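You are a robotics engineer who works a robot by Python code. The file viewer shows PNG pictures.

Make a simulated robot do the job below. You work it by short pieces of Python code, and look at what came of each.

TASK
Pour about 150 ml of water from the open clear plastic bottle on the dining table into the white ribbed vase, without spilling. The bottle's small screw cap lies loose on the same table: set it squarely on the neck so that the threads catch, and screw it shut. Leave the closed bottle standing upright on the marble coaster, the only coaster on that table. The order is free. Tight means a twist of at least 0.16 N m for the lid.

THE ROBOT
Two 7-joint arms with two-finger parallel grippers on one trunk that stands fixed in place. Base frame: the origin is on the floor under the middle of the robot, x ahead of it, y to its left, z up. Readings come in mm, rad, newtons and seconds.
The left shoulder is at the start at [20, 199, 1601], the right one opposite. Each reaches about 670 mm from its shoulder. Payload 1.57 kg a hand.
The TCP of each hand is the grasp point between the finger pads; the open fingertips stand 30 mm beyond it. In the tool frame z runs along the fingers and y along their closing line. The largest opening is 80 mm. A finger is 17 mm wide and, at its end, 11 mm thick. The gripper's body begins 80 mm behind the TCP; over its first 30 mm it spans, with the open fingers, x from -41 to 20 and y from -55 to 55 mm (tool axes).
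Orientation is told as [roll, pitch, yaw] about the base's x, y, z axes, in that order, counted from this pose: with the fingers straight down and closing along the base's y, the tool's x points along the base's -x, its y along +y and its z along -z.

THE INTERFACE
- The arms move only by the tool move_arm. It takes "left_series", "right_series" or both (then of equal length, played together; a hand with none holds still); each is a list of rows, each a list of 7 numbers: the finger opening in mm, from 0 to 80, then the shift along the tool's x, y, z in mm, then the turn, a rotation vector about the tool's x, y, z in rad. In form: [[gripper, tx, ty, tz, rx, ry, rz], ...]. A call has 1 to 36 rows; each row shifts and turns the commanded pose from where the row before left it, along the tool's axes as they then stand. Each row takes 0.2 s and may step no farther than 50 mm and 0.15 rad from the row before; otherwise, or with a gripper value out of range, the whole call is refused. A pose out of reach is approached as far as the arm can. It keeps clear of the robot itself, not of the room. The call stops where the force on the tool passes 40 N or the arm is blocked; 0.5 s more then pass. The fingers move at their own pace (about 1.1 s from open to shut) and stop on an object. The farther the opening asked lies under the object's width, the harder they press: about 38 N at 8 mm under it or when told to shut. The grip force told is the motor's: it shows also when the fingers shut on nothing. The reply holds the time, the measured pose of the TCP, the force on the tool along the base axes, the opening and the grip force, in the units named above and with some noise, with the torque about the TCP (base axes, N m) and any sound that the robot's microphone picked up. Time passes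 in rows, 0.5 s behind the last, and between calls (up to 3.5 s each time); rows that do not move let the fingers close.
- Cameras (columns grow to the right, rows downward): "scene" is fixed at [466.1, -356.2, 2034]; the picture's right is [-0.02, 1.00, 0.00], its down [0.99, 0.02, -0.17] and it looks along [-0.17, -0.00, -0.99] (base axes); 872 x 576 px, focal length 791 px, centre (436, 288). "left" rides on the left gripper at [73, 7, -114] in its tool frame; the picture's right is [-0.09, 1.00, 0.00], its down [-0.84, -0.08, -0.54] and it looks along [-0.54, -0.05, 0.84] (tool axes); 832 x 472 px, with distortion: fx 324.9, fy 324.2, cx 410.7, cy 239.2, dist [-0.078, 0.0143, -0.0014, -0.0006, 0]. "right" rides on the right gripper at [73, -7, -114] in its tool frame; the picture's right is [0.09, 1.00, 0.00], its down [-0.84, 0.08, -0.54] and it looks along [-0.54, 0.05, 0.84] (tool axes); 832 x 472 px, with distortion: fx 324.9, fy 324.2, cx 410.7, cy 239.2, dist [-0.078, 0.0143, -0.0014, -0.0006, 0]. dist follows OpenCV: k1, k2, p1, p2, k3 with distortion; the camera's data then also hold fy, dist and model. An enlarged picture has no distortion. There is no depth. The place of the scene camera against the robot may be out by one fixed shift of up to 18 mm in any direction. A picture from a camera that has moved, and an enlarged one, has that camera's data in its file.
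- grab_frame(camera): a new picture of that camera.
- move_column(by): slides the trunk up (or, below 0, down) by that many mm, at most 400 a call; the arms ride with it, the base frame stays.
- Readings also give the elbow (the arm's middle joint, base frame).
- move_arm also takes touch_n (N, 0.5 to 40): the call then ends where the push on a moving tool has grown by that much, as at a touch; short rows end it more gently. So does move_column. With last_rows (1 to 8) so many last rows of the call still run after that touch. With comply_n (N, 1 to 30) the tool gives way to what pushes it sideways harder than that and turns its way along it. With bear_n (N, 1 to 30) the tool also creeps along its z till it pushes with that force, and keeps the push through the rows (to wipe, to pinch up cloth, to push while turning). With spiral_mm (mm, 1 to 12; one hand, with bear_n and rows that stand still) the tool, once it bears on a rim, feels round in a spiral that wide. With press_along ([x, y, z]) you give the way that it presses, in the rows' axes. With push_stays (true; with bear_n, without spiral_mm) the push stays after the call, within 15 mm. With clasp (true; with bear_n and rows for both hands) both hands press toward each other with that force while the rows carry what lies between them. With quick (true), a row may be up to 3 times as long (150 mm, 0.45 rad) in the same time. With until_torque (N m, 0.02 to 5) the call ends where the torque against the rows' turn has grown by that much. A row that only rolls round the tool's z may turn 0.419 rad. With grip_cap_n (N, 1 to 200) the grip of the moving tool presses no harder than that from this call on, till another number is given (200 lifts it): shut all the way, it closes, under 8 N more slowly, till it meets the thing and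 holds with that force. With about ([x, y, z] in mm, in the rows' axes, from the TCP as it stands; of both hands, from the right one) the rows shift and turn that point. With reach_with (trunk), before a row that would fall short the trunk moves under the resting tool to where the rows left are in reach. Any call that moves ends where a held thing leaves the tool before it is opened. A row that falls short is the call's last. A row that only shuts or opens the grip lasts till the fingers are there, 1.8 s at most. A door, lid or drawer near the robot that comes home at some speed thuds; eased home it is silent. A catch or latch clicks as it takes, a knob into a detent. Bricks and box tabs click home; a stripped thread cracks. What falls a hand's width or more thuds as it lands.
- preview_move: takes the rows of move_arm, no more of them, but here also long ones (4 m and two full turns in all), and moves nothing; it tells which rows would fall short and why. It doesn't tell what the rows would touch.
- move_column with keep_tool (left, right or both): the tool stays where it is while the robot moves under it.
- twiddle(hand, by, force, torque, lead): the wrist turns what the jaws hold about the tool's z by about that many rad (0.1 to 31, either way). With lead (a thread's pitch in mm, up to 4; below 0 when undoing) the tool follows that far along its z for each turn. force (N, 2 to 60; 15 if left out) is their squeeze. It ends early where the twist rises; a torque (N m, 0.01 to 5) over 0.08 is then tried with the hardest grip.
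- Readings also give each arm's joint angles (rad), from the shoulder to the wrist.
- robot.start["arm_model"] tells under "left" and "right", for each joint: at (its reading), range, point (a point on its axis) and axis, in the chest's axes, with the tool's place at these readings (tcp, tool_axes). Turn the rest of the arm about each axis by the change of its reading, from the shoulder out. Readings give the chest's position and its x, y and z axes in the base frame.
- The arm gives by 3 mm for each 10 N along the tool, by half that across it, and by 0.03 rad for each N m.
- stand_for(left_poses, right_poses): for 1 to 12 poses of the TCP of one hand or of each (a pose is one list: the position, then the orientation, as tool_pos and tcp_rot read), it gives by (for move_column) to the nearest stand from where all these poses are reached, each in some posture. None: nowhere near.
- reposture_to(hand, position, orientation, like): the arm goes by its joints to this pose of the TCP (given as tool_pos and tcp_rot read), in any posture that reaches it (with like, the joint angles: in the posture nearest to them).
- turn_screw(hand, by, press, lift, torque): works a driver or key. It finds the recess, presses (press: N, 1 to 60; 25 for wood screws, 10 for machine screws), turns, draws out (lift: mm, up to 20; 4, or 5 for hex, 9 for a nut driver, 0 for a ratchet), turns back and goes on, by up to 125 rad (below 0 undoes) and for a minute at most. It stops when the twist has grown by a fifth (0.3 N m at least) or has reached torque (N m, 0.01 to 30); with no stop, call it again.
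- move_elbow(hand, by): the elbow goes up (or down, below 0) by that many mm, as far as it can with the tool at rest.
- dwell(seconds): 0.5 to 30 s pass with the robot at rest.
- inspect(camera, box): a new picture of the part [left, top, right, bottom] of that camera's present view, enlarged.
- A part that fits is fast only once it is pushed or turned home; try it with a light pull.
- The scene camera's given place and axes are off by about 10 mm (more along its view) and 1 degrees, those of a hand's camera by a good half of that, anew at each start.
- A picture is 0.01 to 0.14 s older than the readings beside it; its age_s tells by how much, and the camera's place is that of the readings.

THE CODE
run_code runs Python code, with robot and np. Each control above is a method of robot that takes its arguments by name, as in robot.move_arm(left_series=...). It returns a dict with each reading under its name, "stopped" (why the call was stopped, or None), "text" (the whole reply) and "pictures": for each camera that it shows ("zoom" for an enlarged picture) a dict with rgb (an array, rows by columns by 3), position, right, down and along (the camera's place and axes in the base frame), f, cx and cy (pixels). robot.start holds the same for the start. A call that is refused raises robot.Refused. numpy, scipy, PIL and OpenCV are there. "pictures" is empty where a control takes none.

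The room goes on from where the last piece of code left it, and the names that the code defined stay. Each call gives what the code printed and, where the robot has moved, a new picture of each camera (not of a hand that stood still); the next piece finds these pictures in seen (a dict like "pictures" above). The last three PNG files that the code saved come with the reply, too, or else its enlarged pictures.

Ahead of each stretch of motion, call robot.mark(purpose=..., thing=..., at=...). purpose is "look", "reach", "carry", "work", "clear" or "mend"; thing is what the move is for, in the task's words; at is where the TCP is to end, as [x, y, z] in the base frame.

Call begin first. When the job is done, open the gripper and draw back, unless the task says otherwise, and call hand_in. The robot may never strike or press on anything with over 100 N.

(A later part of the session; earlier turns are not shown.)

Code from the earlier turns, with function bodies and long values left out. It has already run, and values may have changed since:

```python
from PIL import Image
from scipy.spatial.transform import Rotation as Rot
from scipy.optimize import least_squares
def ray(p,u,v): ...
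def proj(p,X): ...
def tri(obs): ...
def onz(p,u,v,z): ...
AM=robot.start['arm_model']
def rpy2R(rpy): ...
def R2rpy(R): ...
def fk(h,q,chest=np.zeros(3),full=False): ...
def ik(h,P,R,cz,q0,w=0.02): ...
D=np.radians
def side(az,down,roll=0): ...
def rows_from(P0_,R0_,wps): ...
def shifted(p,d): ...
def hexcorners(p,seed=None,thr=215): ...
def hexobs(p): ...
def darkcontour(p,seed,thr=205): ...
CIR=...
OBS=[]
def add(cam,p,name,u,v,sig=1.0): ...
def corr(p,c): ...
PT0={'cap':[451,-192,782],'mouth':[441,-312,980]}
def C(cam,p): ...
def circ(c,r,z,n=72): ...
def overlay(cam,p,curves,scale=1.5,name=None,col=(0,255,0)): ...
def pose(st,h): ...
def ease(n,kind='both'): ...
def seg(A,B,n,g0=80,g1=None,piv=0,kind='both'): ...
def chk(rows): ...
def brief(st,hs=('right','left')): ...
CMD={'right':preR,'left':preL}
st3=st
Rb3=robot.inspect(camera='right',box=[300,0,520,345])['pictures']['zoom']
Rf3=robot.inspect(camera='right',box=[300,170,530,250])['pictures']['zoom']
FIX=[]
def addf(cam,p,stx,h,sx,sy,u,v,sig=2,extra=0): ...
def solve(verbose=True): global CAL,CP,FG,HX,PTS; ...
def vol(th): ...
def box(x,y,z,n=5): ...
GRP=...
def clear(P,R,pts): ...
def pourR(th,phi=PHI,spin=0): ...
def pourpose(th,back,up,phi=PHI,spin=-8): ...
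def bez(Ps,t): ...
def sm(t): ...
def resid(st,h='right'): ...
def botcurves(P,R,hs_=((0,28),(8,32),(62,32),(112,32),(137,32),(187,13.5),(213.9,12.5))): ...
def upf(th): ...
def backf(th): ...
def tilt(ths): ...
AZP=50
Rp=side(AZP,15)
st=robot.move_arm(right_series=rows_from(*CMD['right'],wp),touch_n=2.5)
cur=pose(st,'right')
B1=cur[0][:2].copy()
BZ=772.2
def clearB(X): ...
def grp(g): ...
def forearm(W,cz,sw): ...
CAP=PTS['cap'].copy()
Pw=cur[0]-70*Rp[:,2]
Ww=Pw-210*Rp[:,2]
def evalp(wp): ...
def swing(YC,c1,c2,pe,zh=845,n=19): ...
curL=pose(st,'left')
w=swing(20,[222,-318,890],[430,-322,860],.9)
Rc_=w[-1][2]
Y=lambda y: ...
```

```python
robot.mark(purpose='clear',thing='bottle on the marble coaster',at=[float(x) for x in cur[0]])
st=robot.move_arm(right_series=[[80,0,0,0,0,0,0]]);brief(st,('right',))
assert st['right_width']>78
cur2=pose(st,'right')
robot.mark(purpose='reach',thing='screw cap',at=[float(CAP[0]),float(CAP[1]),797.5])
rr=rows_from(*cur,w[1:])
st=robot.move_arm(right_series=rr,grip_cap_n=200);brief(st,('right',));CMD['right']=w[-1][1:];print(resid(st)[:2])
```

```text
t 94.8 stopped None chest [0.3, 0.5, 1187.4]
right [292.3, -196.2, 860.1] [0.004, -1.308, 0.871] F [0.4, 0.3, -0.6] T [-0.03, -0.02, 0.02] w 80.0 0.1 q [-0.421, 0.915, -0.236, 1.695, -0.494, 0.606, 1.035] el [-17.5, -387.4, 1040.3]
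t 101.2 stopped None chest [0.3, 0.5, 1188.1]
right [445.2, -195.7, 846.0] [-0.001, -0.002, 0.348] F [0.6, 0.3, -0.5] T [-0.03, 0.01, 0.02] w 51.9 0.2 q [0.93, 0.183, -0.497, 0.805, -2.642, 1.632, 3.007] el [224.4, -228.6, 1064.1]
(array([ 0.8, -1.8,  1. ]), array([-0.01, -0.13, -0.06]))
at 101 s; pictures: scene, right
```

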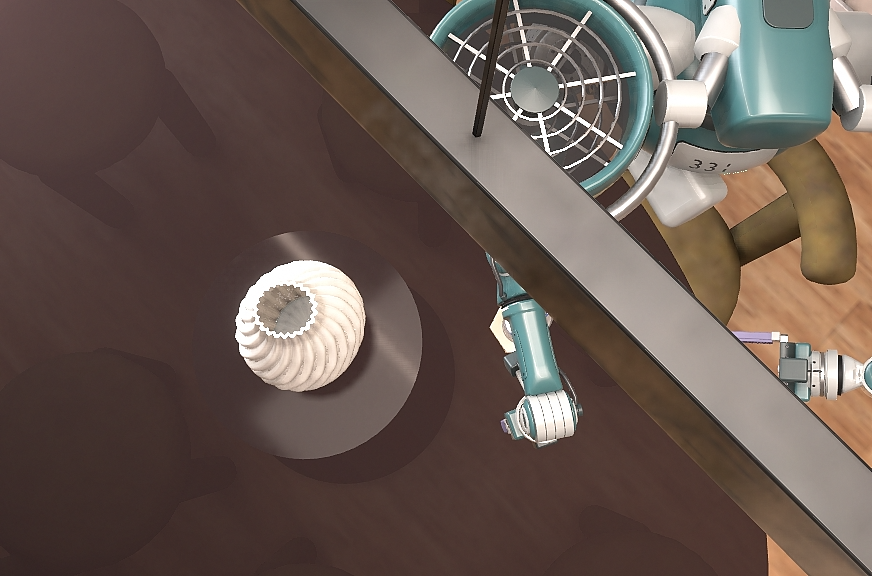

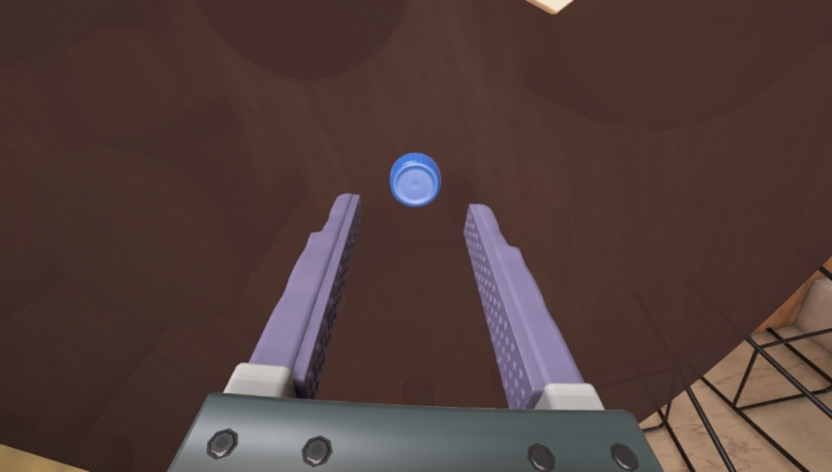

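```python
st7=st
Rc7=robot.inspect(camera='right',box=[345,140,495,225])['pictures']['zoom']
La7=robot.inspect(camera='left',box=[290,60,560,340])['pictures']['zoom']
Lc7=robot.inspect(camera='left',box=[440,70,540,170])['pictures']['zoom']
print(proj(C('right',Rc7),CAP))
overlay('right',Rc7,[circ(CAP,13,CAP[2]),circ(CAP,15.7,CAP[2]-13),circ(CAP,.3,CAP[2])],name='o1.png')
overlay('left',La7,[circ(B1,r,BZ+h) for h,r in ((0,28),(137,32),(213.9,12.5))],name='o2.png')
P,R=pose(st7,'right')
overlay('left',Lc7,[circ(CAP,13,CAP[2]),circ(CAP,15.7,CAP[2]-13)]+[P+np.array([[8,s_*27,30],[-8,s_*27,30],[-8,s_*36,30],[8,s_*36,30],[8,s_*27,30]])@R.T for s_ in (1,-1)],name='o3.png')
```

```text
[[405.249 231.474]]
at 101 s; pictures: o1.png, o2.png, o3.png
```

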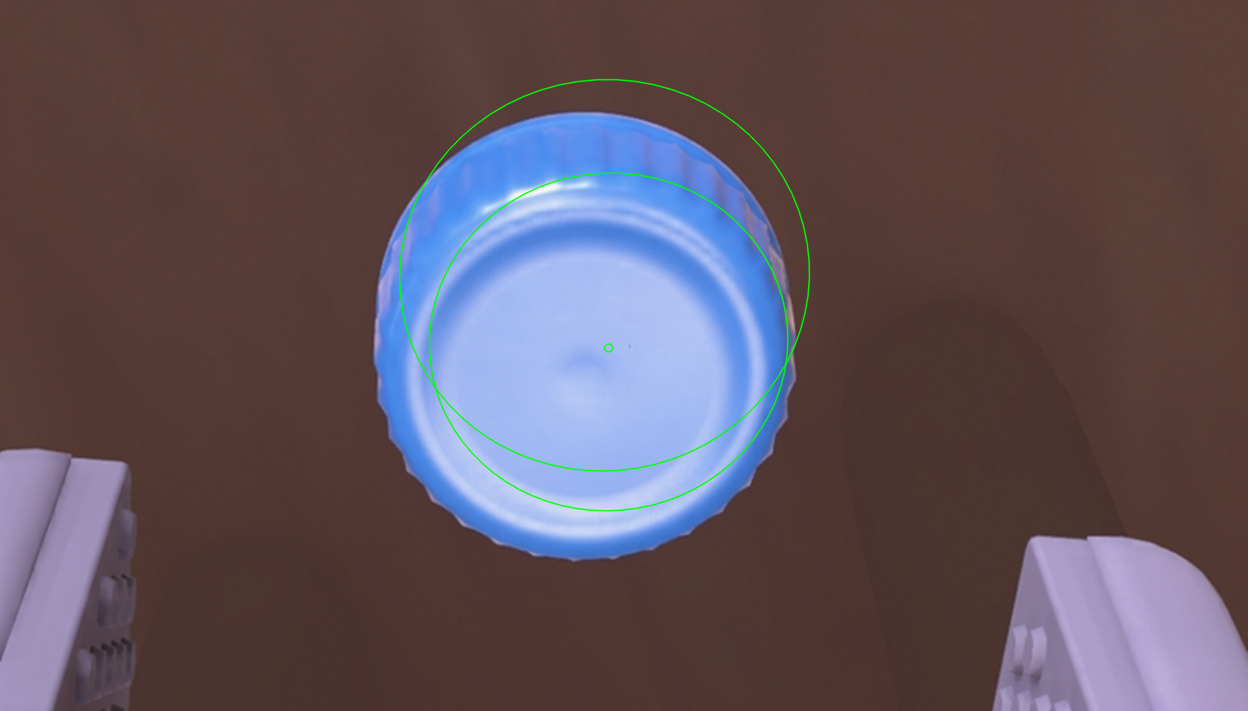

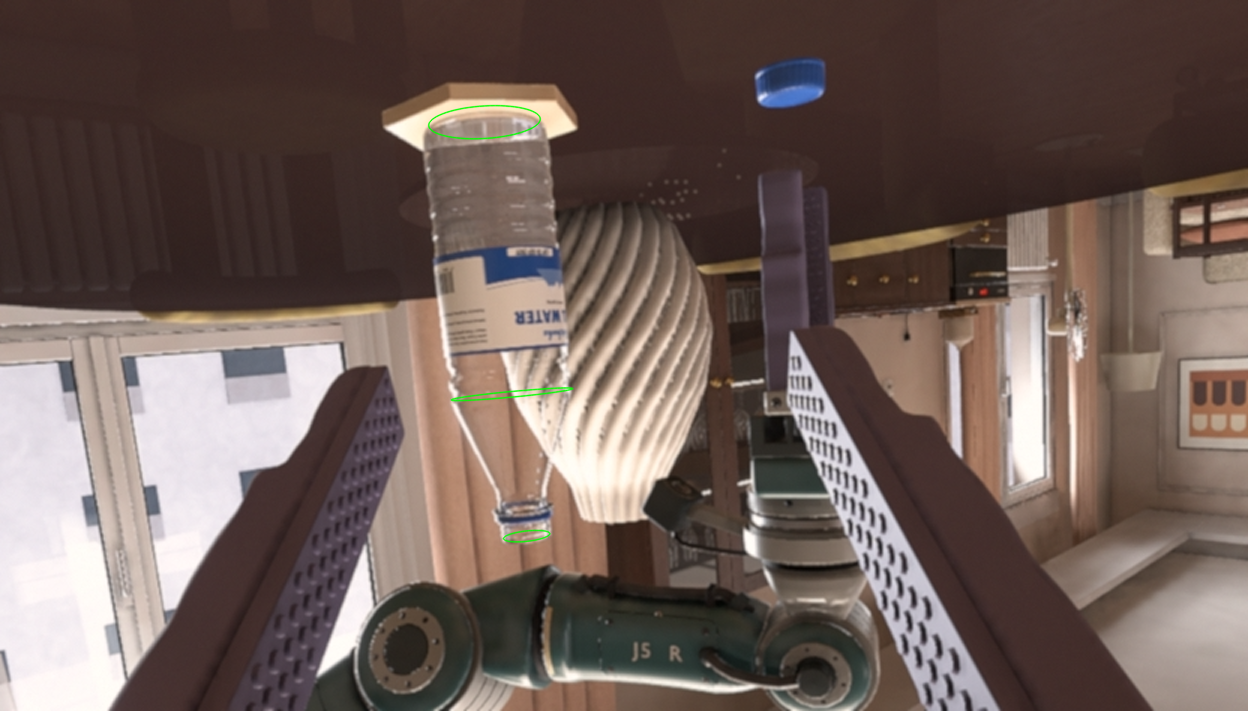

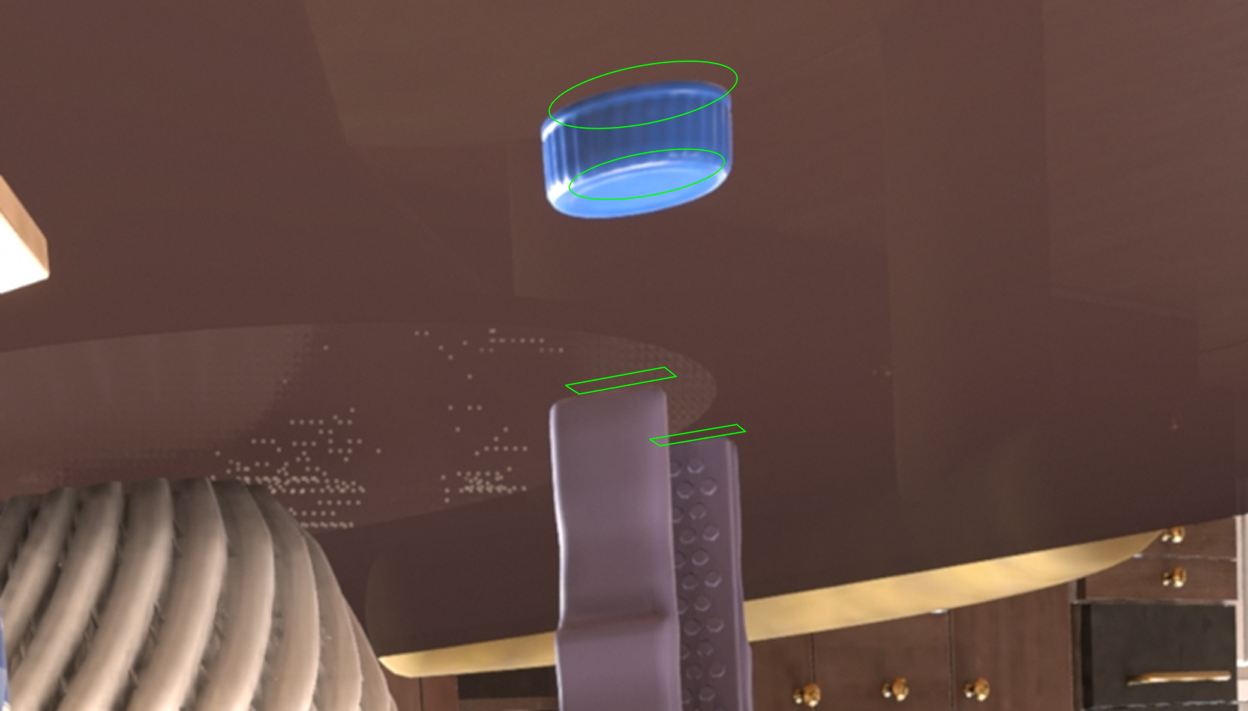

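```python
q7=np.array(st7['right_joint angles']);ch=np.array(st7['chest position'])
def armgap(q,ch):
    P,R,pts=fk('right',q,ch,True)
    X=np.r_[np.linspace(pts[3],pts[4],8),np.linspace(pts[4],pts[5],14)]
    return round(clearB(X)-34,1),pts[3].round(),pts[4].round()
print(armgap(q7,ch),fk('right',q7,ch)[0])
print(proj(C('left',La7),fk('right',q7,ch,True)[2][3:6])*1.5)
def ik_el(P,R,ch,q0,sw):
    rg=np.array(AM['right']['range']);q0=np.clip(q0,rg[:,0]+1e-3,rg[:,1]-1e-3)
    def f(q):
        p,Rt,pts=fk('right',q,ch,True);u=pts[5]-pts[1];u/=np.linalg.norm(u)
        ax=fkaxis(q,3);dn=np.array([0,0,-1.])+u*u[2];dn/=np.linalg.norm(dn);out=np.cross(u,dn);out*=-np.sign(out[1])
        e=pts[4]-pts[1];e-=u*(e@u)
        return np.r_[(p-P)/100,Rot.from_matrix(Rt@R.T).as_rotvec(),.1*(np.arctan2(e@out,e@dn)-D(sw)),.001*(q-q0)]
    s_=least_squares(f,q0,bounds=(rg[:,0],rg[:,1]));return s_.x,np.linalg.norm(s_.fun[:3])*100
def fkaxis(q,i): return None
for sw in (15,25,45,70,90):
    print('swivel',sw)
    for z in (845,825,810,797.5):
        q,e=ik_el(np.r_[CAP[:2],z],Y(90),ch,q7-[0,0,0,0,0,0,1],sw);print('  ',z,q.round(2),round(e,1),armgap(q,ch))
```

```text
(28.5, array([ 224., -230., 1065.]), array([ 297., -227., 1046.])) [ 444.343 -194.517  845.621]
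[[439.805 654.689]
 [554.586 621.886]
 [820.891 647.911]]
swivel 15
   845 [ 0.9   0.1  -0.28  0.8  -2.86  1.66  1.7 ] 0.0 (21.0, array([ 223., -215., 1060.]), array([ 296., -213., 1041.]))
   825 [ 0.91  0.09 -0.29  0.69 -2.86  1.57  1.68] 0.0 (15.5, array([ 224., -212., 1061.]), array([ 295., -211., 1036.]))
   810 [ 0.93  0.07 -0.29  0.57 -2.86  1.48  1.67] 0.0 (13.0, array([ 227., -208., 1066.]), array([ 296., -209., 1034.]))
   797.5 [ 0.98  0.05 -0.3   0.41 -2.86  1.37  1.64] 0.0 (14.6, array([ 233., -203., 1075.]), array([ 297., -205., 1037.]))
swivel 25
   845 [ 0.92  0.15 -0.41  0.8  -2.73  1.64  1.75] 0.0 (25.1, array([ 224., -224., 1063.]), array([ 297., -221., 1044.]))
   825 [ 0.92  0.13 -0.42  0.69 -2.73  1.55  1.73] 0.0 (18.6, array([ 225., -218., 1064.]), array([ 296., -218., 1038.]))
   810 [ 0.94  0.11 -0.43  0.57 -2.74  1.46  1.71] 0.0 (15.4, array([ 228., -213., 1067.]), array([ 296., -214., 1036.]))
   797.5 [ 0.99  0.08 -0.43  0.42 -2.73  1.37  1.67] 0.0 (16.2, array([ 233., -205., 1076.]), array([ 298., -209., 1038.]))
swivel 45
   845 [ 0.99  0.26 -0.75  0.79 -2.4   1.57  1.87] 0.0 (41.3, array([ 228., -242., 1075.]), array([ 301., -238., 1055.]))
   825 [ 0.99  0.22 -0.76  0.69 -2.41  1.48  1.83] 0.0 (31.6, array([ 229., -233., 1073.]), array([ 300., -233., 1048.]))
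   810 [ 1.    0.18 -0.77  0.57 -2.41  1.41  1.79] 0.0 (25.5, array([ 231., -224., 1075.]), array([ 300., -227., 1044.]))
   797.5 [ 1.03  0.13 -0.78  0.42 -2.41  1.33  1.74] 0.0 (22.8, array([ 235., -212., 1080.]), array([ 301., -218., 1044.]))
swivel 70
   845 [ 1.13  0.35 -1.2   0.79 -2.01  1.43  1.97] 0.0 (64.4, array([ 235., -257., 1098.]), array([ 308., -252., 1076.]))
   825 [ 1.11  0.3  -1.21  0.69 -2.02  1.36  1.92] 0.0 (51.2, array([ 236., -246., 1091.]), array([ 306., -245., 1066.]))
   810 [ 1.1   0.25 -1.21  0.57 -2.01  1.31  1.87] 0.0 (41.5, array([ 236., -233., 1088.]), array([ 306., -237., 1059.]))
   797.5 [ 1.1   0.18 -1.22  0.42 -2.    1.25  1.79] 0.0 (33.9, array([ 238., -217., 1087.]), array([ 305., -226., 1055.]))
swivel 90
   845 [ 1.27  0.37 -1.57  0.79 -1.7   1.29  2.01] 0.0 (80.5, array([ 242., -261., 1119.]), array([ 314., -256., 1096.]))
   825 [ 1.23  0.32 -1.57  0.69 -1.7   1.25  1.96] 0.0 (65.4, array([ 242., -249., 1108.]), array([ 313., -248., 1083.]))
   810 [ 1.19  0.26 -1.57  0.57 -1.69  1.21  1.9 ] 0.0 (53.6, array([ 241., -236., 1101.]), array([ 311., -239., 1073.]))
   797.5 [ 1.17  0.19 -1.57  0.42 -1.66  1.18  1.81] 0.0 (43.1, array([ 241., -218., 1094.]), array([ 310., -228., 1065.]))
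at 101 s; pictures: none, as the robot has not moved
```

```python
c7=onz(C('right',Rc7),583/1.5,377/1.5,CAP[2]);print(c7)
tgt=(np.r_[(c7[:2]+CAP[:2])/2+[-.5,1],836],Y(90))
wp=seg(CMD['right'],tgt,11,52,52);rr=rows_from(*CMD['right'],wp);print(chk(rr))
t_=robot.preview_move(right_series=rr)['text'];print(t_)
assert t_.startswith('every')
robot.mark(purpose='reach',thing='screw cap',at=[float(CAP[0]),float(CAP[1]),797.5])
st=robot.move_arm(right_series=rr);CMD['right']=tgt;brief(st,('right',));print(resid(st)[:2])
print(armgap(np.array(st['right_joint angles']),np.array(st['chest position'])))
st8=st;Rc8=robot.inspect(camera='right',box=[345,140,495,225])['pictures']['zoom']
overlay('right',Rc8,[circ(c7,13,CAP[2]),circ(c7,15.7,CAP[2]-13),circ(c7,.3,CAP[2])],name='o1.png')
```

```text
[ 447.219 -194.513  776.863]
(11, 1.1, 0.144)
every row is in reach
t 103.9 stopped None chest [0.3, 0.5, 1188.1]
right [445.3, -196.0, 836.1] [-0.001, 0.004, 1.568] F [0.5, -1.0, -0.2] T [0.02, 0.06, 0.02] w 51.9 0.0 q [0.984, 0.227, -0.717, 0.735, -2.447, 1.536, 1.84] el [229.1, -234.9, 1073.2]
(array([ 0. , -2.8,  0.1]), array([-0.23, -0.06, -0.16]))
(35.3, array([ 229., -235., 1073.]), array([ 300., -233., 1051.]))
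at 104 s; pictures: scene, right, o1.png
```

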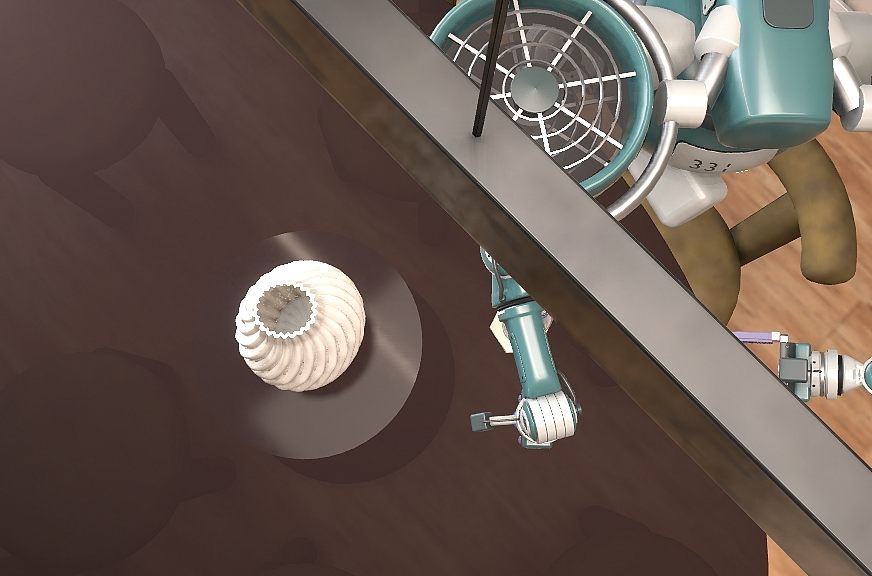

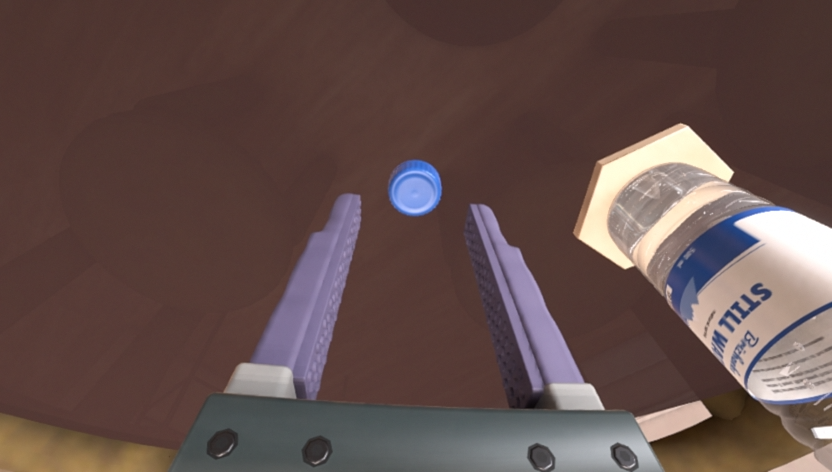

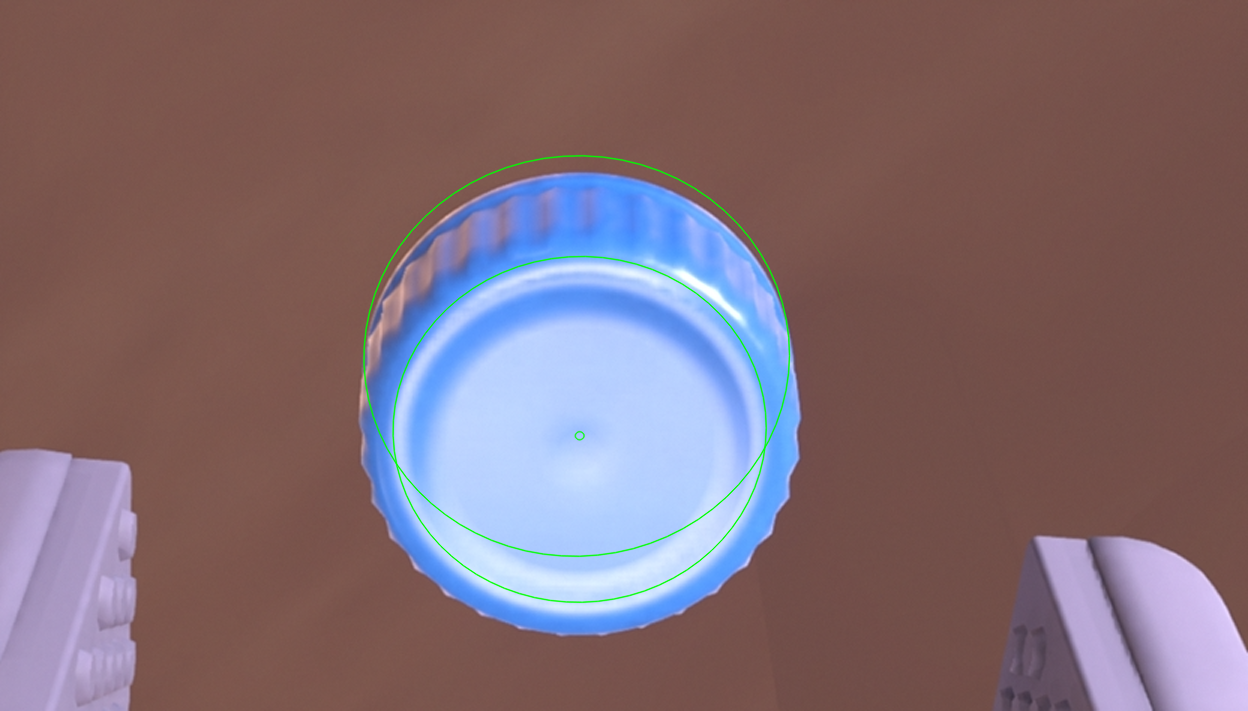

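```python
cc,er=tri([(C('right',Rc7),583/1.5,377/1.5),(C('right',Rc8),580/1.5,448/1.5)]);print(cc,er)
c8=onz(C('right',Rc8),580/1.5,448/1.5,777.5);print(c8)
res_=pose(st8,'right')[0]-CMD['right'][0]
tgt=(np.r_[c8[:2]-.6*res_[:2],799],Y(90))
wp=seg(CMD['right'],tgt,7,52,46);rr=rows_from(*CMD['right'],wp)
t_=robot.preview_move(right_series=rr)['text'];print(t_)
assert t_.startswith('every')
st=robot.move_arm(right_series=rr,touch_n=4);CMD['right']=tgt;brief(st,('right',));print(resid(st)[:2])
print(armgap(np.array(st['right_joint angles']),np.array(st['chest position'])))
st9=st;Rc9=robot.inspect(camera='right',box=[330,165,500,261])['pictures']['zoom']
Lc9=robot.inspect(camera='left',box=[450,70,530,130])['pictures']['zoom']
P,R=pose(st,'right')
overlay('right',Rc9,[circ(P,13,777.5),circ(P,15.7,765.5),circ(P,.3,777.5)],name='o1.png')
Image.fromarray(Lc9['rgb']).save('o2.png')
```

```text
[ 446.965 -194.442  778.119] [0.4, 0.4]
[ 447.087 -193.824  777.5  ]
every row is in reach
t 106.2 stopped None chest [0.3, 0.5, 1188.1]
right [447.4, -194.1, 799.4] [-0.003, 0.001, 1.568] F [0.9, -1.0, -0.1] T [0.01, 0.01, -0.01] w 46.0 0.0 q [1.065, 0.084, -0.733, 0.302, -2.447, 1.29, 1.698] el [240.7, -204.0, 1089.3]
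(array([ 0.3, -2. ,  0.4]), array([-0.06, -0.17, -0.16]))
(27.6, array([ 240., -201., 1089.]), array([ 303., -210., 1050.]))
at 106 s; pictures: scene, right, o1.png, o2.png
```

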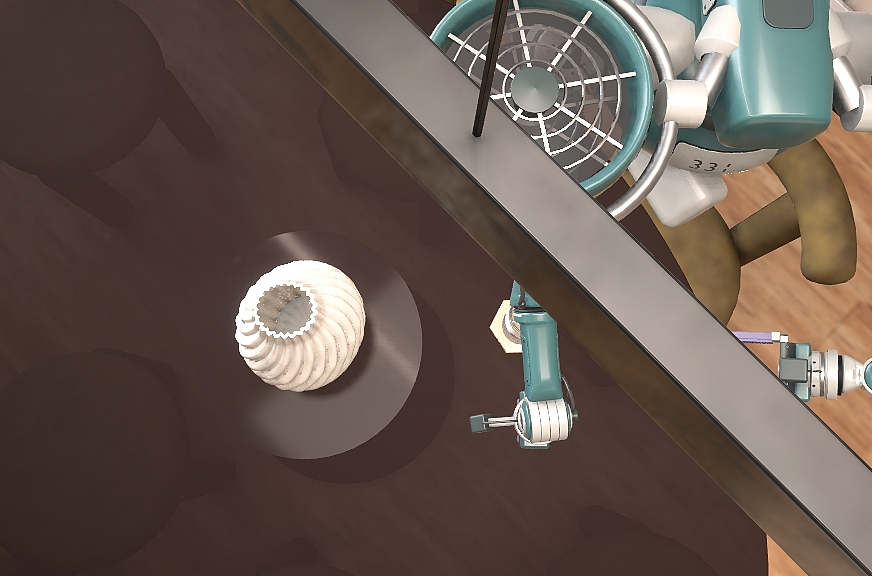

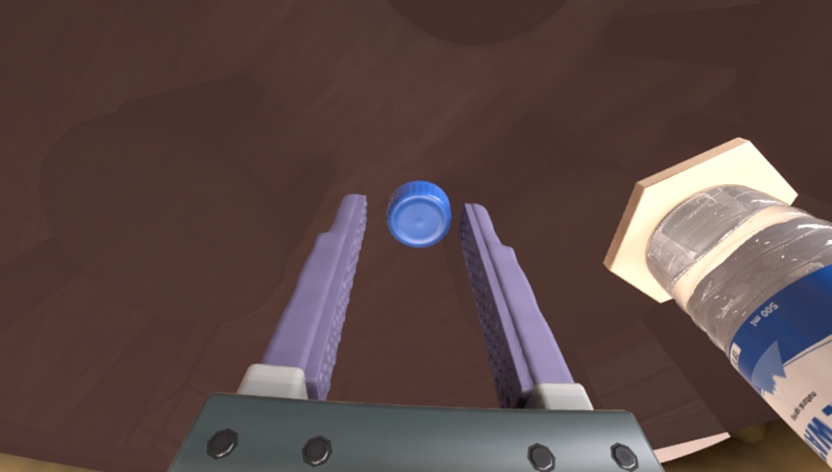

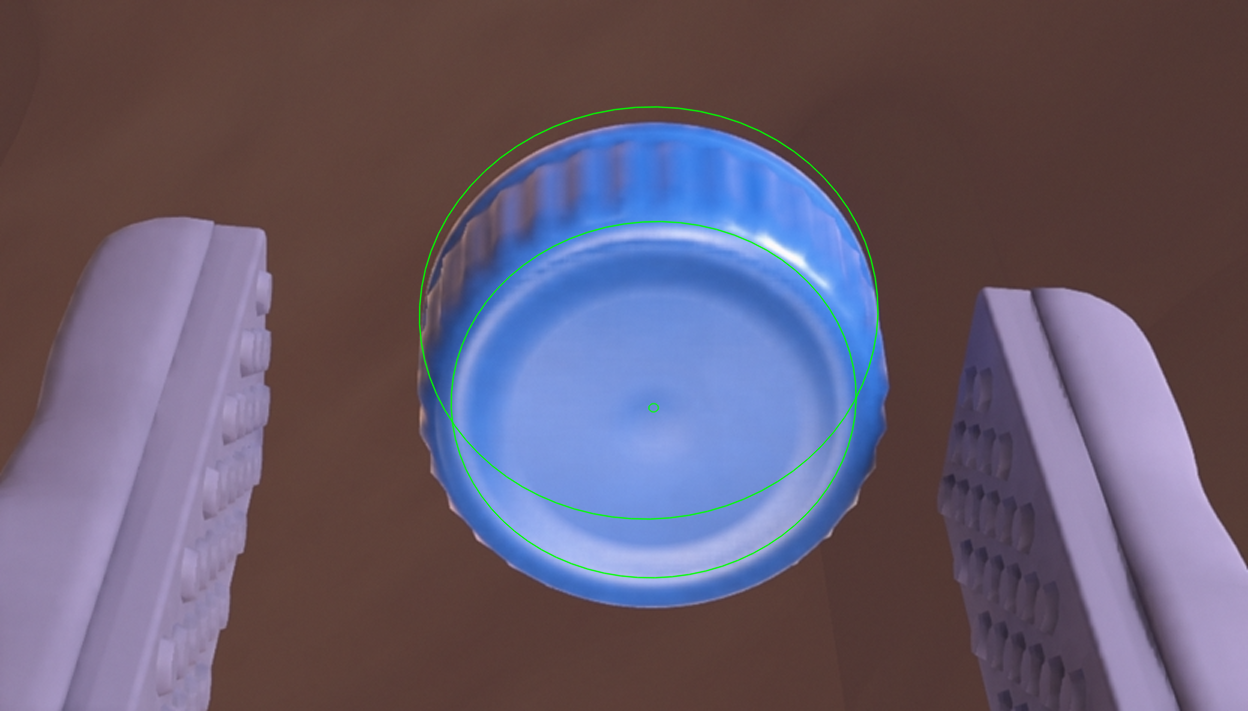

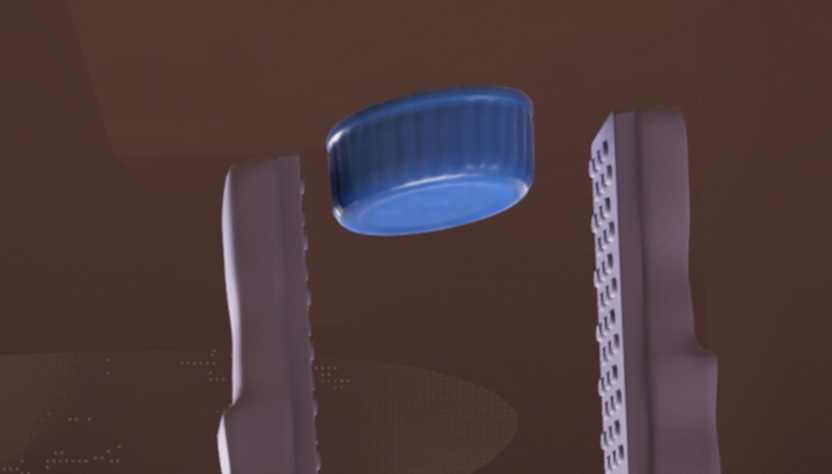

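```python
tgt=(CMD['right'][0]+[-.1,.7,-1.8],Y(90))
rr=rows_from(*CMD['right'],[(46,*tgt),(46,*tgt),(15,*tgt)])
st=robot.move_arm(right_series=rr,grip_cap_n=18);CMD['right']=tgt;brief(st,('right',));print(resid(st)[:2],st.get('right_mean force'))
st10=st;Rc10=robot.inspect(camera='right',box=[330,165,500,261])['pictures']['zoom']
Lc10=robot.inspect(camera='left',box=[450,70,530,130])['pictures']['zoom']
P,R=pose(st,'right')
overlay('right',Rc10,[circ(P,13,778),circ(P,15.5,766),circ(P,.3,778)],name='o1.png')
Image.fromarray(Lc10['rgb']).save('o2.png')
```

```text
t 108.7 stopped None chest [0.3, 0.5, 1187.4]
right [446.9, -193.3, 798.0] [-0.001, 0.001, 1.566] F [0.2, 0.5, 0.3] T [0.02, 0.02, 0.01] w 30.8 18.7 q [1.094, 0.054, -0.726, 0.218, -2.449, 1.258, 1.67] el [241.9, -196.7, 1093.1]
(array([-0.1, -1.9,  0.8]), array([-0.06, -0.06, -0.27])) [0.15, 0.08, -0.26]
at 109 s; pictures: scene, right, o1.png, o2.png
```

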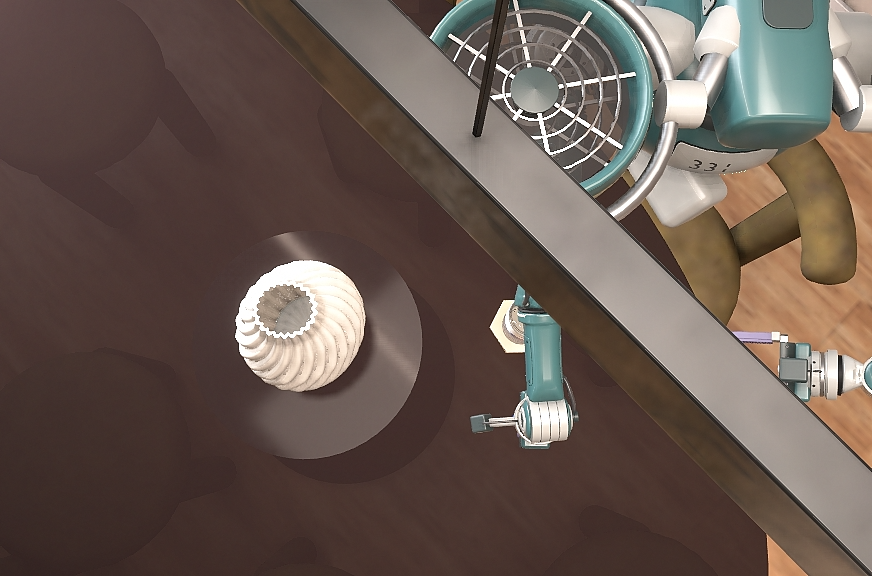

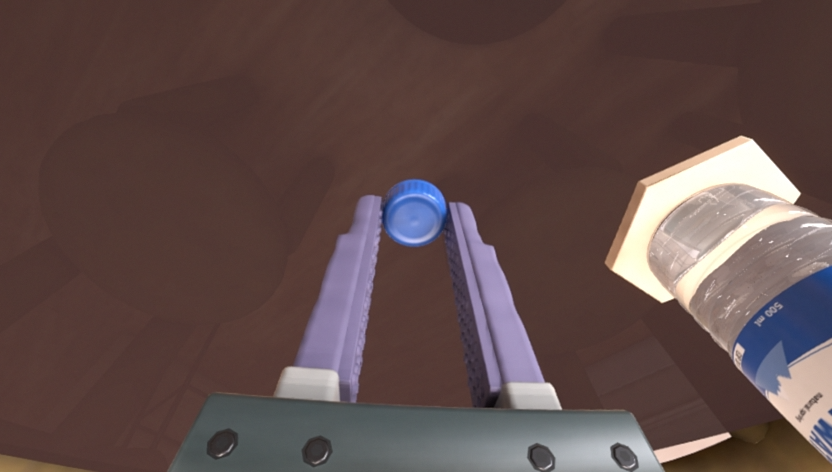

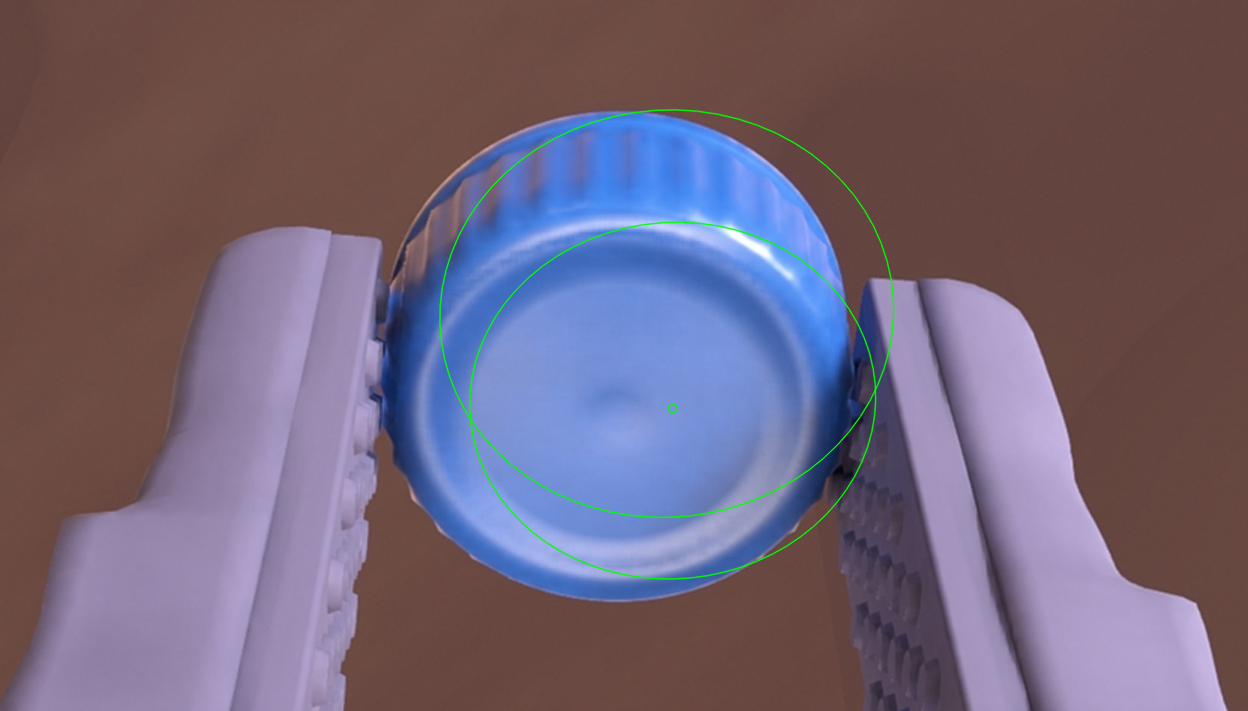

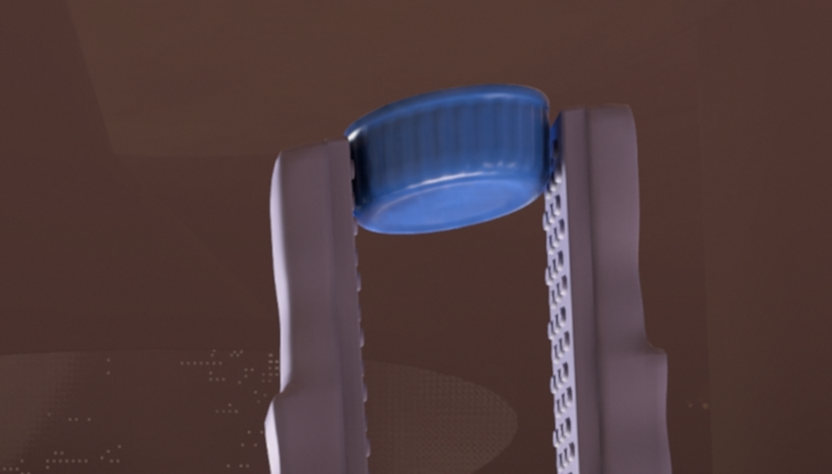

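```python
for n,p,s_ in [('Rf3',Rf3,st3),('Rb3',Rb3,st3),('Rc7',Rc7,st7),('Rc8',Rc8,st8),('Rc9',Rc9,st9),('Rc10',Rc10,st10),('full10',st10['pictures']['right'],st10)]:
    P,R=pose(s_,'right');print(n,R.T@(p['position']-P),R.T@p['right'],R.T@p['along'],p['age_s'],p['position'])
for i in range(3):
    p=robot.grab_frame(camera='right');print(p['pictures']['right']['position'],p['pictures']['right']['along'],[k for k in p.keys()])
```

```text
Traceback (most recent call last):
  File "code43", line 2, in <module>
    for n,p,s_ in [('Rf3',Rf3,st3),('Rb3',Rb3,st3),('Rc7',Rc7,st7),('Rc8',Rc8,st8),('Rc9',Rc9,st9),('Rc10',Rc10,st10),('full10',st10['pictures']['right'],st10)]:
                                                                                                                                ~~~~~~~~~~~~~~~~^^^^^^^^^
KeyError: 'right'
at 109 s; pictures: none, as the robot has not moved
```

```python
for n,p,s_ in [('Rf3',Rf3,st3),('Rb3',Rb3,st3),('Rc7',Rc7,st7),('Rc8',Rc8,st8),('Rc9',Rc9,st9),('Rc10',Rc10,st10),('seen',seen['right'],st10)]:
    P,R=pose(s_,'right');print(n,R.T@(p['position']-P),R.T@p['right'],R.T@p['along'],p['age_s'],p['position'])
for i in range(2):
    p=robot.grab_frame(camera='right');print(p['pictures']['right']['position'],p['pictures']['right']['along'],[k for k in p.keys()])
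```

```text
Rf3 [  73.969   -4.253 -114.205] [0.092 0.996 0.002] [-0.538  0.048  0.842] 0.038 [ 221.1 -255.1  838.7]
Rb3 [  73.969   -4.253 -114.205] [0.092 0.996 0.002] [-0.538  0.048  0.842] 0.038 [ 221.1 -255.1  838.7]
Rc7 [  72.38    -5.262 -114.04 ] [0.091 0.996 0.   ] [-0.539  0.049  0.841] 0.037 [ 378.7 -225.3  959.9]
Rc8 [  73.034   -7.416 -113.401] [ 0.092  0.996 -0.001] [-0.54   0.051  0.84 ] 0.029 [ 452.4 -268.6  949.8]
Rc9 [  71.694   -6.836 -111.908] [ 0.091  0.996 -0.003] [-0.54   0.052  0.84 ] 0.015 [ 453.7 -265.7  911.4]
Rc10 [  71.678   -7.757 -113.321] [ 0.092  0.996 -0.   ] [-0.541  0.05   0.839] 0.016 [ 454.2 -264.9  911.4]
seen [  71.678   -7.757 -113.321] [ 0.092  0.996 -0.   ] [-0.541  0.05   0.839] 0.016 [ 454.2 -264.9  911.4]
[ 454.2 -264.9  911.4] [-0.047  0.541 -0.84 ] ['stopped', 'text', 'taken', 'pictures']
[ 454.2 -264.9  911.4] [-0.047  0.541 -0.84 ] ['stopped', 'text', 'taken', 'pictures']
at 109 s; pictures: none, as the robot has not moved
```

```python
def nomB(h):
    sg=1 if h=='right' else -1
    r_=np.array([sg*.0924,.9957,0]);a_=np.array([-.5407,sg*.0502,.8398]);d_=np.cross(a_,r_)
    B=np.array([r_,d_,a_]).T;U,_,Vt=np.linalg.svd(B);return U@Vt,np.array([72.9,-sg*6.8,-113.6])
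def toolof(h,p):
    Bn,tn=nomB(h);B=np.array([p['right'],p['down'],p['along']],float).T;U,_,Vt=np.linalg.svd(B);R=U@Vt@Bn.T
    return np.array(p['position'])-R@tn,R
def atpose(h,p,P,R):
    Bn,tn=nomB(h);q=dict(p);q['position']=P+R@tn;q['right'],q['down'],q['along']=(R@Bn).T;return q
FIX=[(c,p,(toolof(c,p) if own else PR),w_,sx,sy,u,v,sg,ex,own) for c,p,PR,w_,sx,sy,u,v,sg,ex,own in FIX]
OBS=[o for o in OBS if o[1] is not Rc7 and o[1] is not Rc8]
add('right',Rc7,'cap',583/1.5,377/1.5,3);add('right',Rc8,'cap',580/1.5,448/1.5,3);add('right',Rc9,'cap',653/1.5,421/1.5,3)
import types
consts=list(solve.__code__.co_consts)
_ls=least_squares
def solve2():
    global CAL,PTS,HX,CP,FG
    names=sorted({o[2] for o in OBS if o[2][0]!='h'});pics=[]
    for o in [x[1] for x in OBS]+[x[1] for x in CIR]+[x[1] for x in FIX]:
        k=tuple(np.round(o['position'],1))
        if k not in pics: pics.append(k)
    x0=np.r_[np.zeros(18),[300,-195,776,51,-2.55,8],[320,-535,1050,33],[8,1,30],np.concatenate([PT0[n] for n in names]),np.zeros(6*len(pics))]
    def un(x):
        cal={'scene':x[0:6],'right':x[6:12],'left':x[12:18]};hx=x[18:24];cp={'vase':x[24:28]};i=31
        pts={n:x[i+3*j:i+3*j+3] for j,n in enumerate(names)};i+=3*len(names)
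        for k in range(6):
            an=hx[4]-k*np.pi/3;pts[f'h{k}']=hx[:3]+hx[3]*np.array([np.cos(an),np.sin(an),0]);pts[f'hb{k}']=pts[f'h{k}']-[0,0,hx[5]]
        pts['hv']=x[24:27]
        return cal,hx,cp,pts,x[i:].reshape(-1,6)
    def f(x):
        cal,hx,cp,pts,nz=un(x);res=[];cache={}
        def cam(c,p):
            if id(p) not in cache: cache[id(p)]=corr(p,cal[c]+(0 if c=='scene' else nz[pics.index(tuple(np.round(p['position'],1)))]))
            return cache[id(p)]
        for c,p,n,u,v,sg in OBS: res+=list((proj(cam(c,p),pts[n])[0]-[u,v])/sg)
        for c,p,(P,R),w,sx,sy,u,v,sg,ex,own in FIX:
            res+=list((proj(corr(p,cal[c]) if own else cam(c,p),P+R@[sx*x[28],sy*(w/2+x[29]+ex),x[30]])[0]-[u,v])/(sg if own else 2*sg))
        for c,p,uv,n in CIR:
            q=cam(c,p);d=np.outer((uv[:,0]-q['cx'])/q['f'],q['right'])+np.outer((uv[:,1]-q['cy'])/q['f'],q['down'])+q['along']
            X=q['position']+d*((cp[n][2]-q['position'][2])/d[:,2])[:,None]
            res+=list((np.linalg.norm(X[:,:2]-cp[n][:2],axis=1)-cp[n][3])/5)
        res+=list(x[0:3]/12)+list(x[3:6]/.012)+list(x[6:9]/3.5)+list(x[9:12]/.007)+list(x[12:15]/3.5)+list(x[15:18]/.007)+list((x[28:31]-[8.2,.7,30])/.7)
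        res+=list((nz/np.array([1.2,1.2,1.2,.0015,.0015,.0015])).ravel())
        return np.array(res)
    so=least_squares(f,x0,x_scale='jac');CAL,HX,CP,PTS,nz=un(so.x);FG=so.x[28:31]
    print('cost',2*so.cost,'finger',FG)
    for k,v in CAL.items(): print(k,v[:3],np.degrees(v[3:]))
    print('hex',HX,CP,{n:PTS[n] for n in names})
solve2()
def CT(h,p): return corr(atpose(h,p,np.zeros(3),np.eye(3)),CAL[h])
print('cap top centre in tool',onz(CT('right',Rc10),619/1.5,412/1.5,20.3))
robot.mark(purpose='carry',thing='screw cap, to the neck of the bottle',at=[float(B1[0]),float(B1[1]),1008.])
st=robot.move_column(by=95);brief(st)
```

```text
cost 103.23413874653274 finger [ 8.033  0.666 30.032]
scene [ -5.888  -5.769 -21.703] [ 0.365  1.327 -0.288]
right [-1.986 -2.701 -0.119] [0.516 0.127 0.01 ]
left [-1.283 -1.224 -2.969] [0.152 0.111 0.17 ]
hex [ 293.499 -196.526  771.945   49.767   -2.558    6.941] {'vase': array([ 314.149, -534.959, 1047.858,   33.306])} {'cap': array([ 444.572, -193.544,  776.451]), 'mouth': array([ 437.191, -313.041,  976.911])}
cap top centre in tool [ 1.848 -0.108 20.3  ]
t 110.4 stopped None chest [0.3, -0.4, 1281.8]
right [446.7, -193.3, 891.7] [-0.003, 0.001, 1.566] F [0.3, 0.2, -0.5] T [0.04, -0.01, -0.01] w 30.7 18.5 q [1.108, 0.061, -0.869, 0.201, -2.307, 1.239, 1.674] el [241.1, -190.0, 1190.3]
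left [368.2, 80.8, 1002.0] [0.006, -1.135, -1.66] F [0.8, -0.4, -0.2] T [0.03, -0.01, -0.03] w 80.0 0.1 q [0.695, 0.574, -0.75, 1.127, 1.991, -1.335, -1.588] el [168.4, 311.8, 1133.0]
at 110 s; pictures: scene, right, left
```

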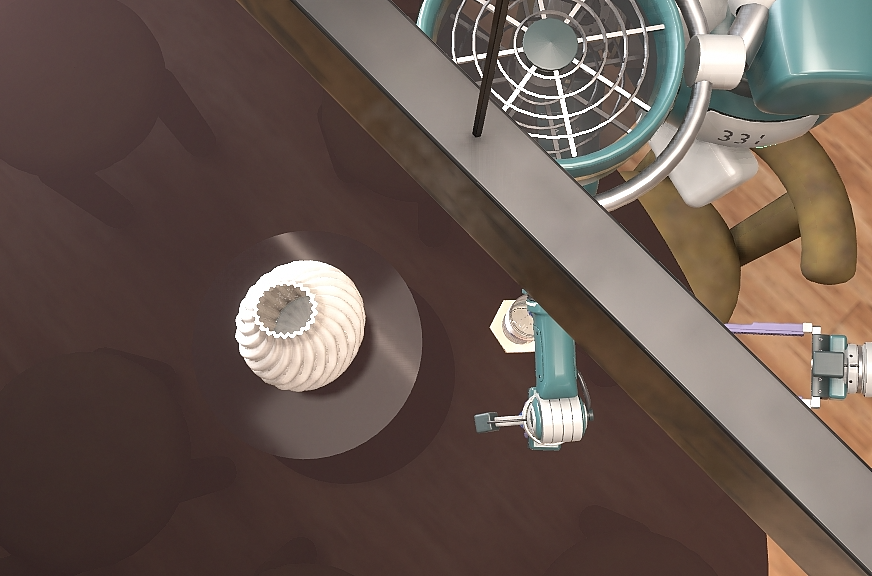

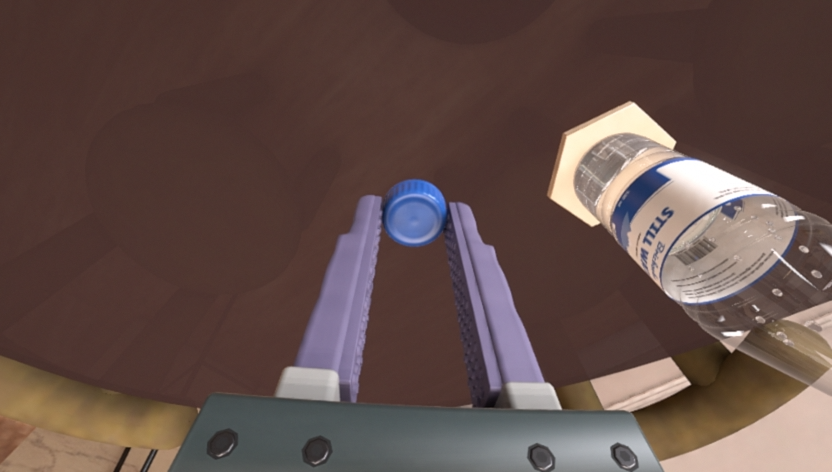

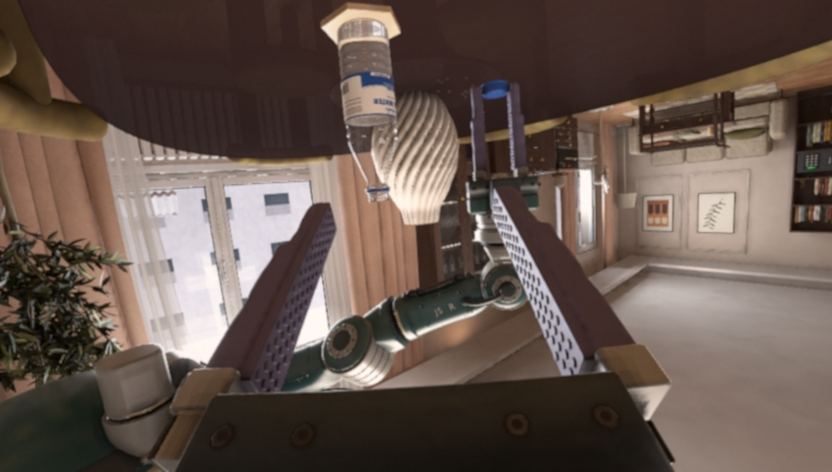

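```python
st11=st
Rw11=robot.inspect(camera='right',box=[600,140,832,330])['pictures']['zoom']
overlay('right',Rw11,[circ(B1,31,BZ+h) for h in (62,78,112)],name='o1.png');Image.fromarray(Rw11['rgb']).resize((1248,711),Image.BICUBIC).save('o2.png')
curR=pose(st,'right');curL=pose(st,'left')
CMD['right']=(CMD['right'][0]+[0,0,95],CMD['right'][1]);print(curR[0]-CMD['right'][0])
RLg=side(-65,25);PLg=np.r_[B1,BZ+90];preL=(PLg-105*RLg[:,2],RLg)
YN=205;hov=(np.r_[B1+1.3*np.array([np.cos(D(YN)),np.sin(D(YN))]),1036],Y(YN))
n=20;wl=seg(curL,preL,n,piv=-100);wr=[]
Ps_=CMD['right'][0]
for t in ease(n):
    wr.append((15,bez([Ps_,Ps_+[-25,0,130],np.r_[B1+[45,0],1055],hov[0]],t),Y(90+(YN-90)*t)))
rr=rows_from(*CMD['right'],wr);rl=rows_from(*curL,wl);print(chk(rr),chk(rl))
capbox=box((-15,15),(-15,15),(21,34))
print([round(min(clearB(P+np.r_[grp(31)[0],grp(31)[1],capbox]@R.T),999)) for g,P,R in wr])
print([round(clearB(P+np.r_[grp(80)[0],grp(80)[1]]@R.T)) for g,P,R in wl])
print(robot.preview_move(right_series=rr,left_series=rl)['text'])
more=[(15,np.r_[B1,1008],Y(YN)),(15,np.r_[B1,1008],Y(YN-70)),(15,np.r_[B1,1006],Y(YN-135))]
print(robot.preview_move(right_series=rows_from(*CMD['right'],wr+more),left_series=rows_from(*curL,wl+[(80,PLg,RLg)]*3))['text'])
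```

```text
[-0.284 -1.858 -0.5  ]
(20, 16.9, 0.13) (20, 15.8, 0.034)
[83, 81, 78, 77, 75, 72, 70, 65, 58, 50, 40, 32, 27, 22, 21, 21, 20, 19, 17, 16]
[230, 222, 212, 200, 188, 174, 160, 145, 131, 117, 103, 91, 79, 69, 60, 54, 49, 46, 45, 44]
every row is in reach
every row is in reach
at 110 s; pictures: scene, o1.png, o2.png
```

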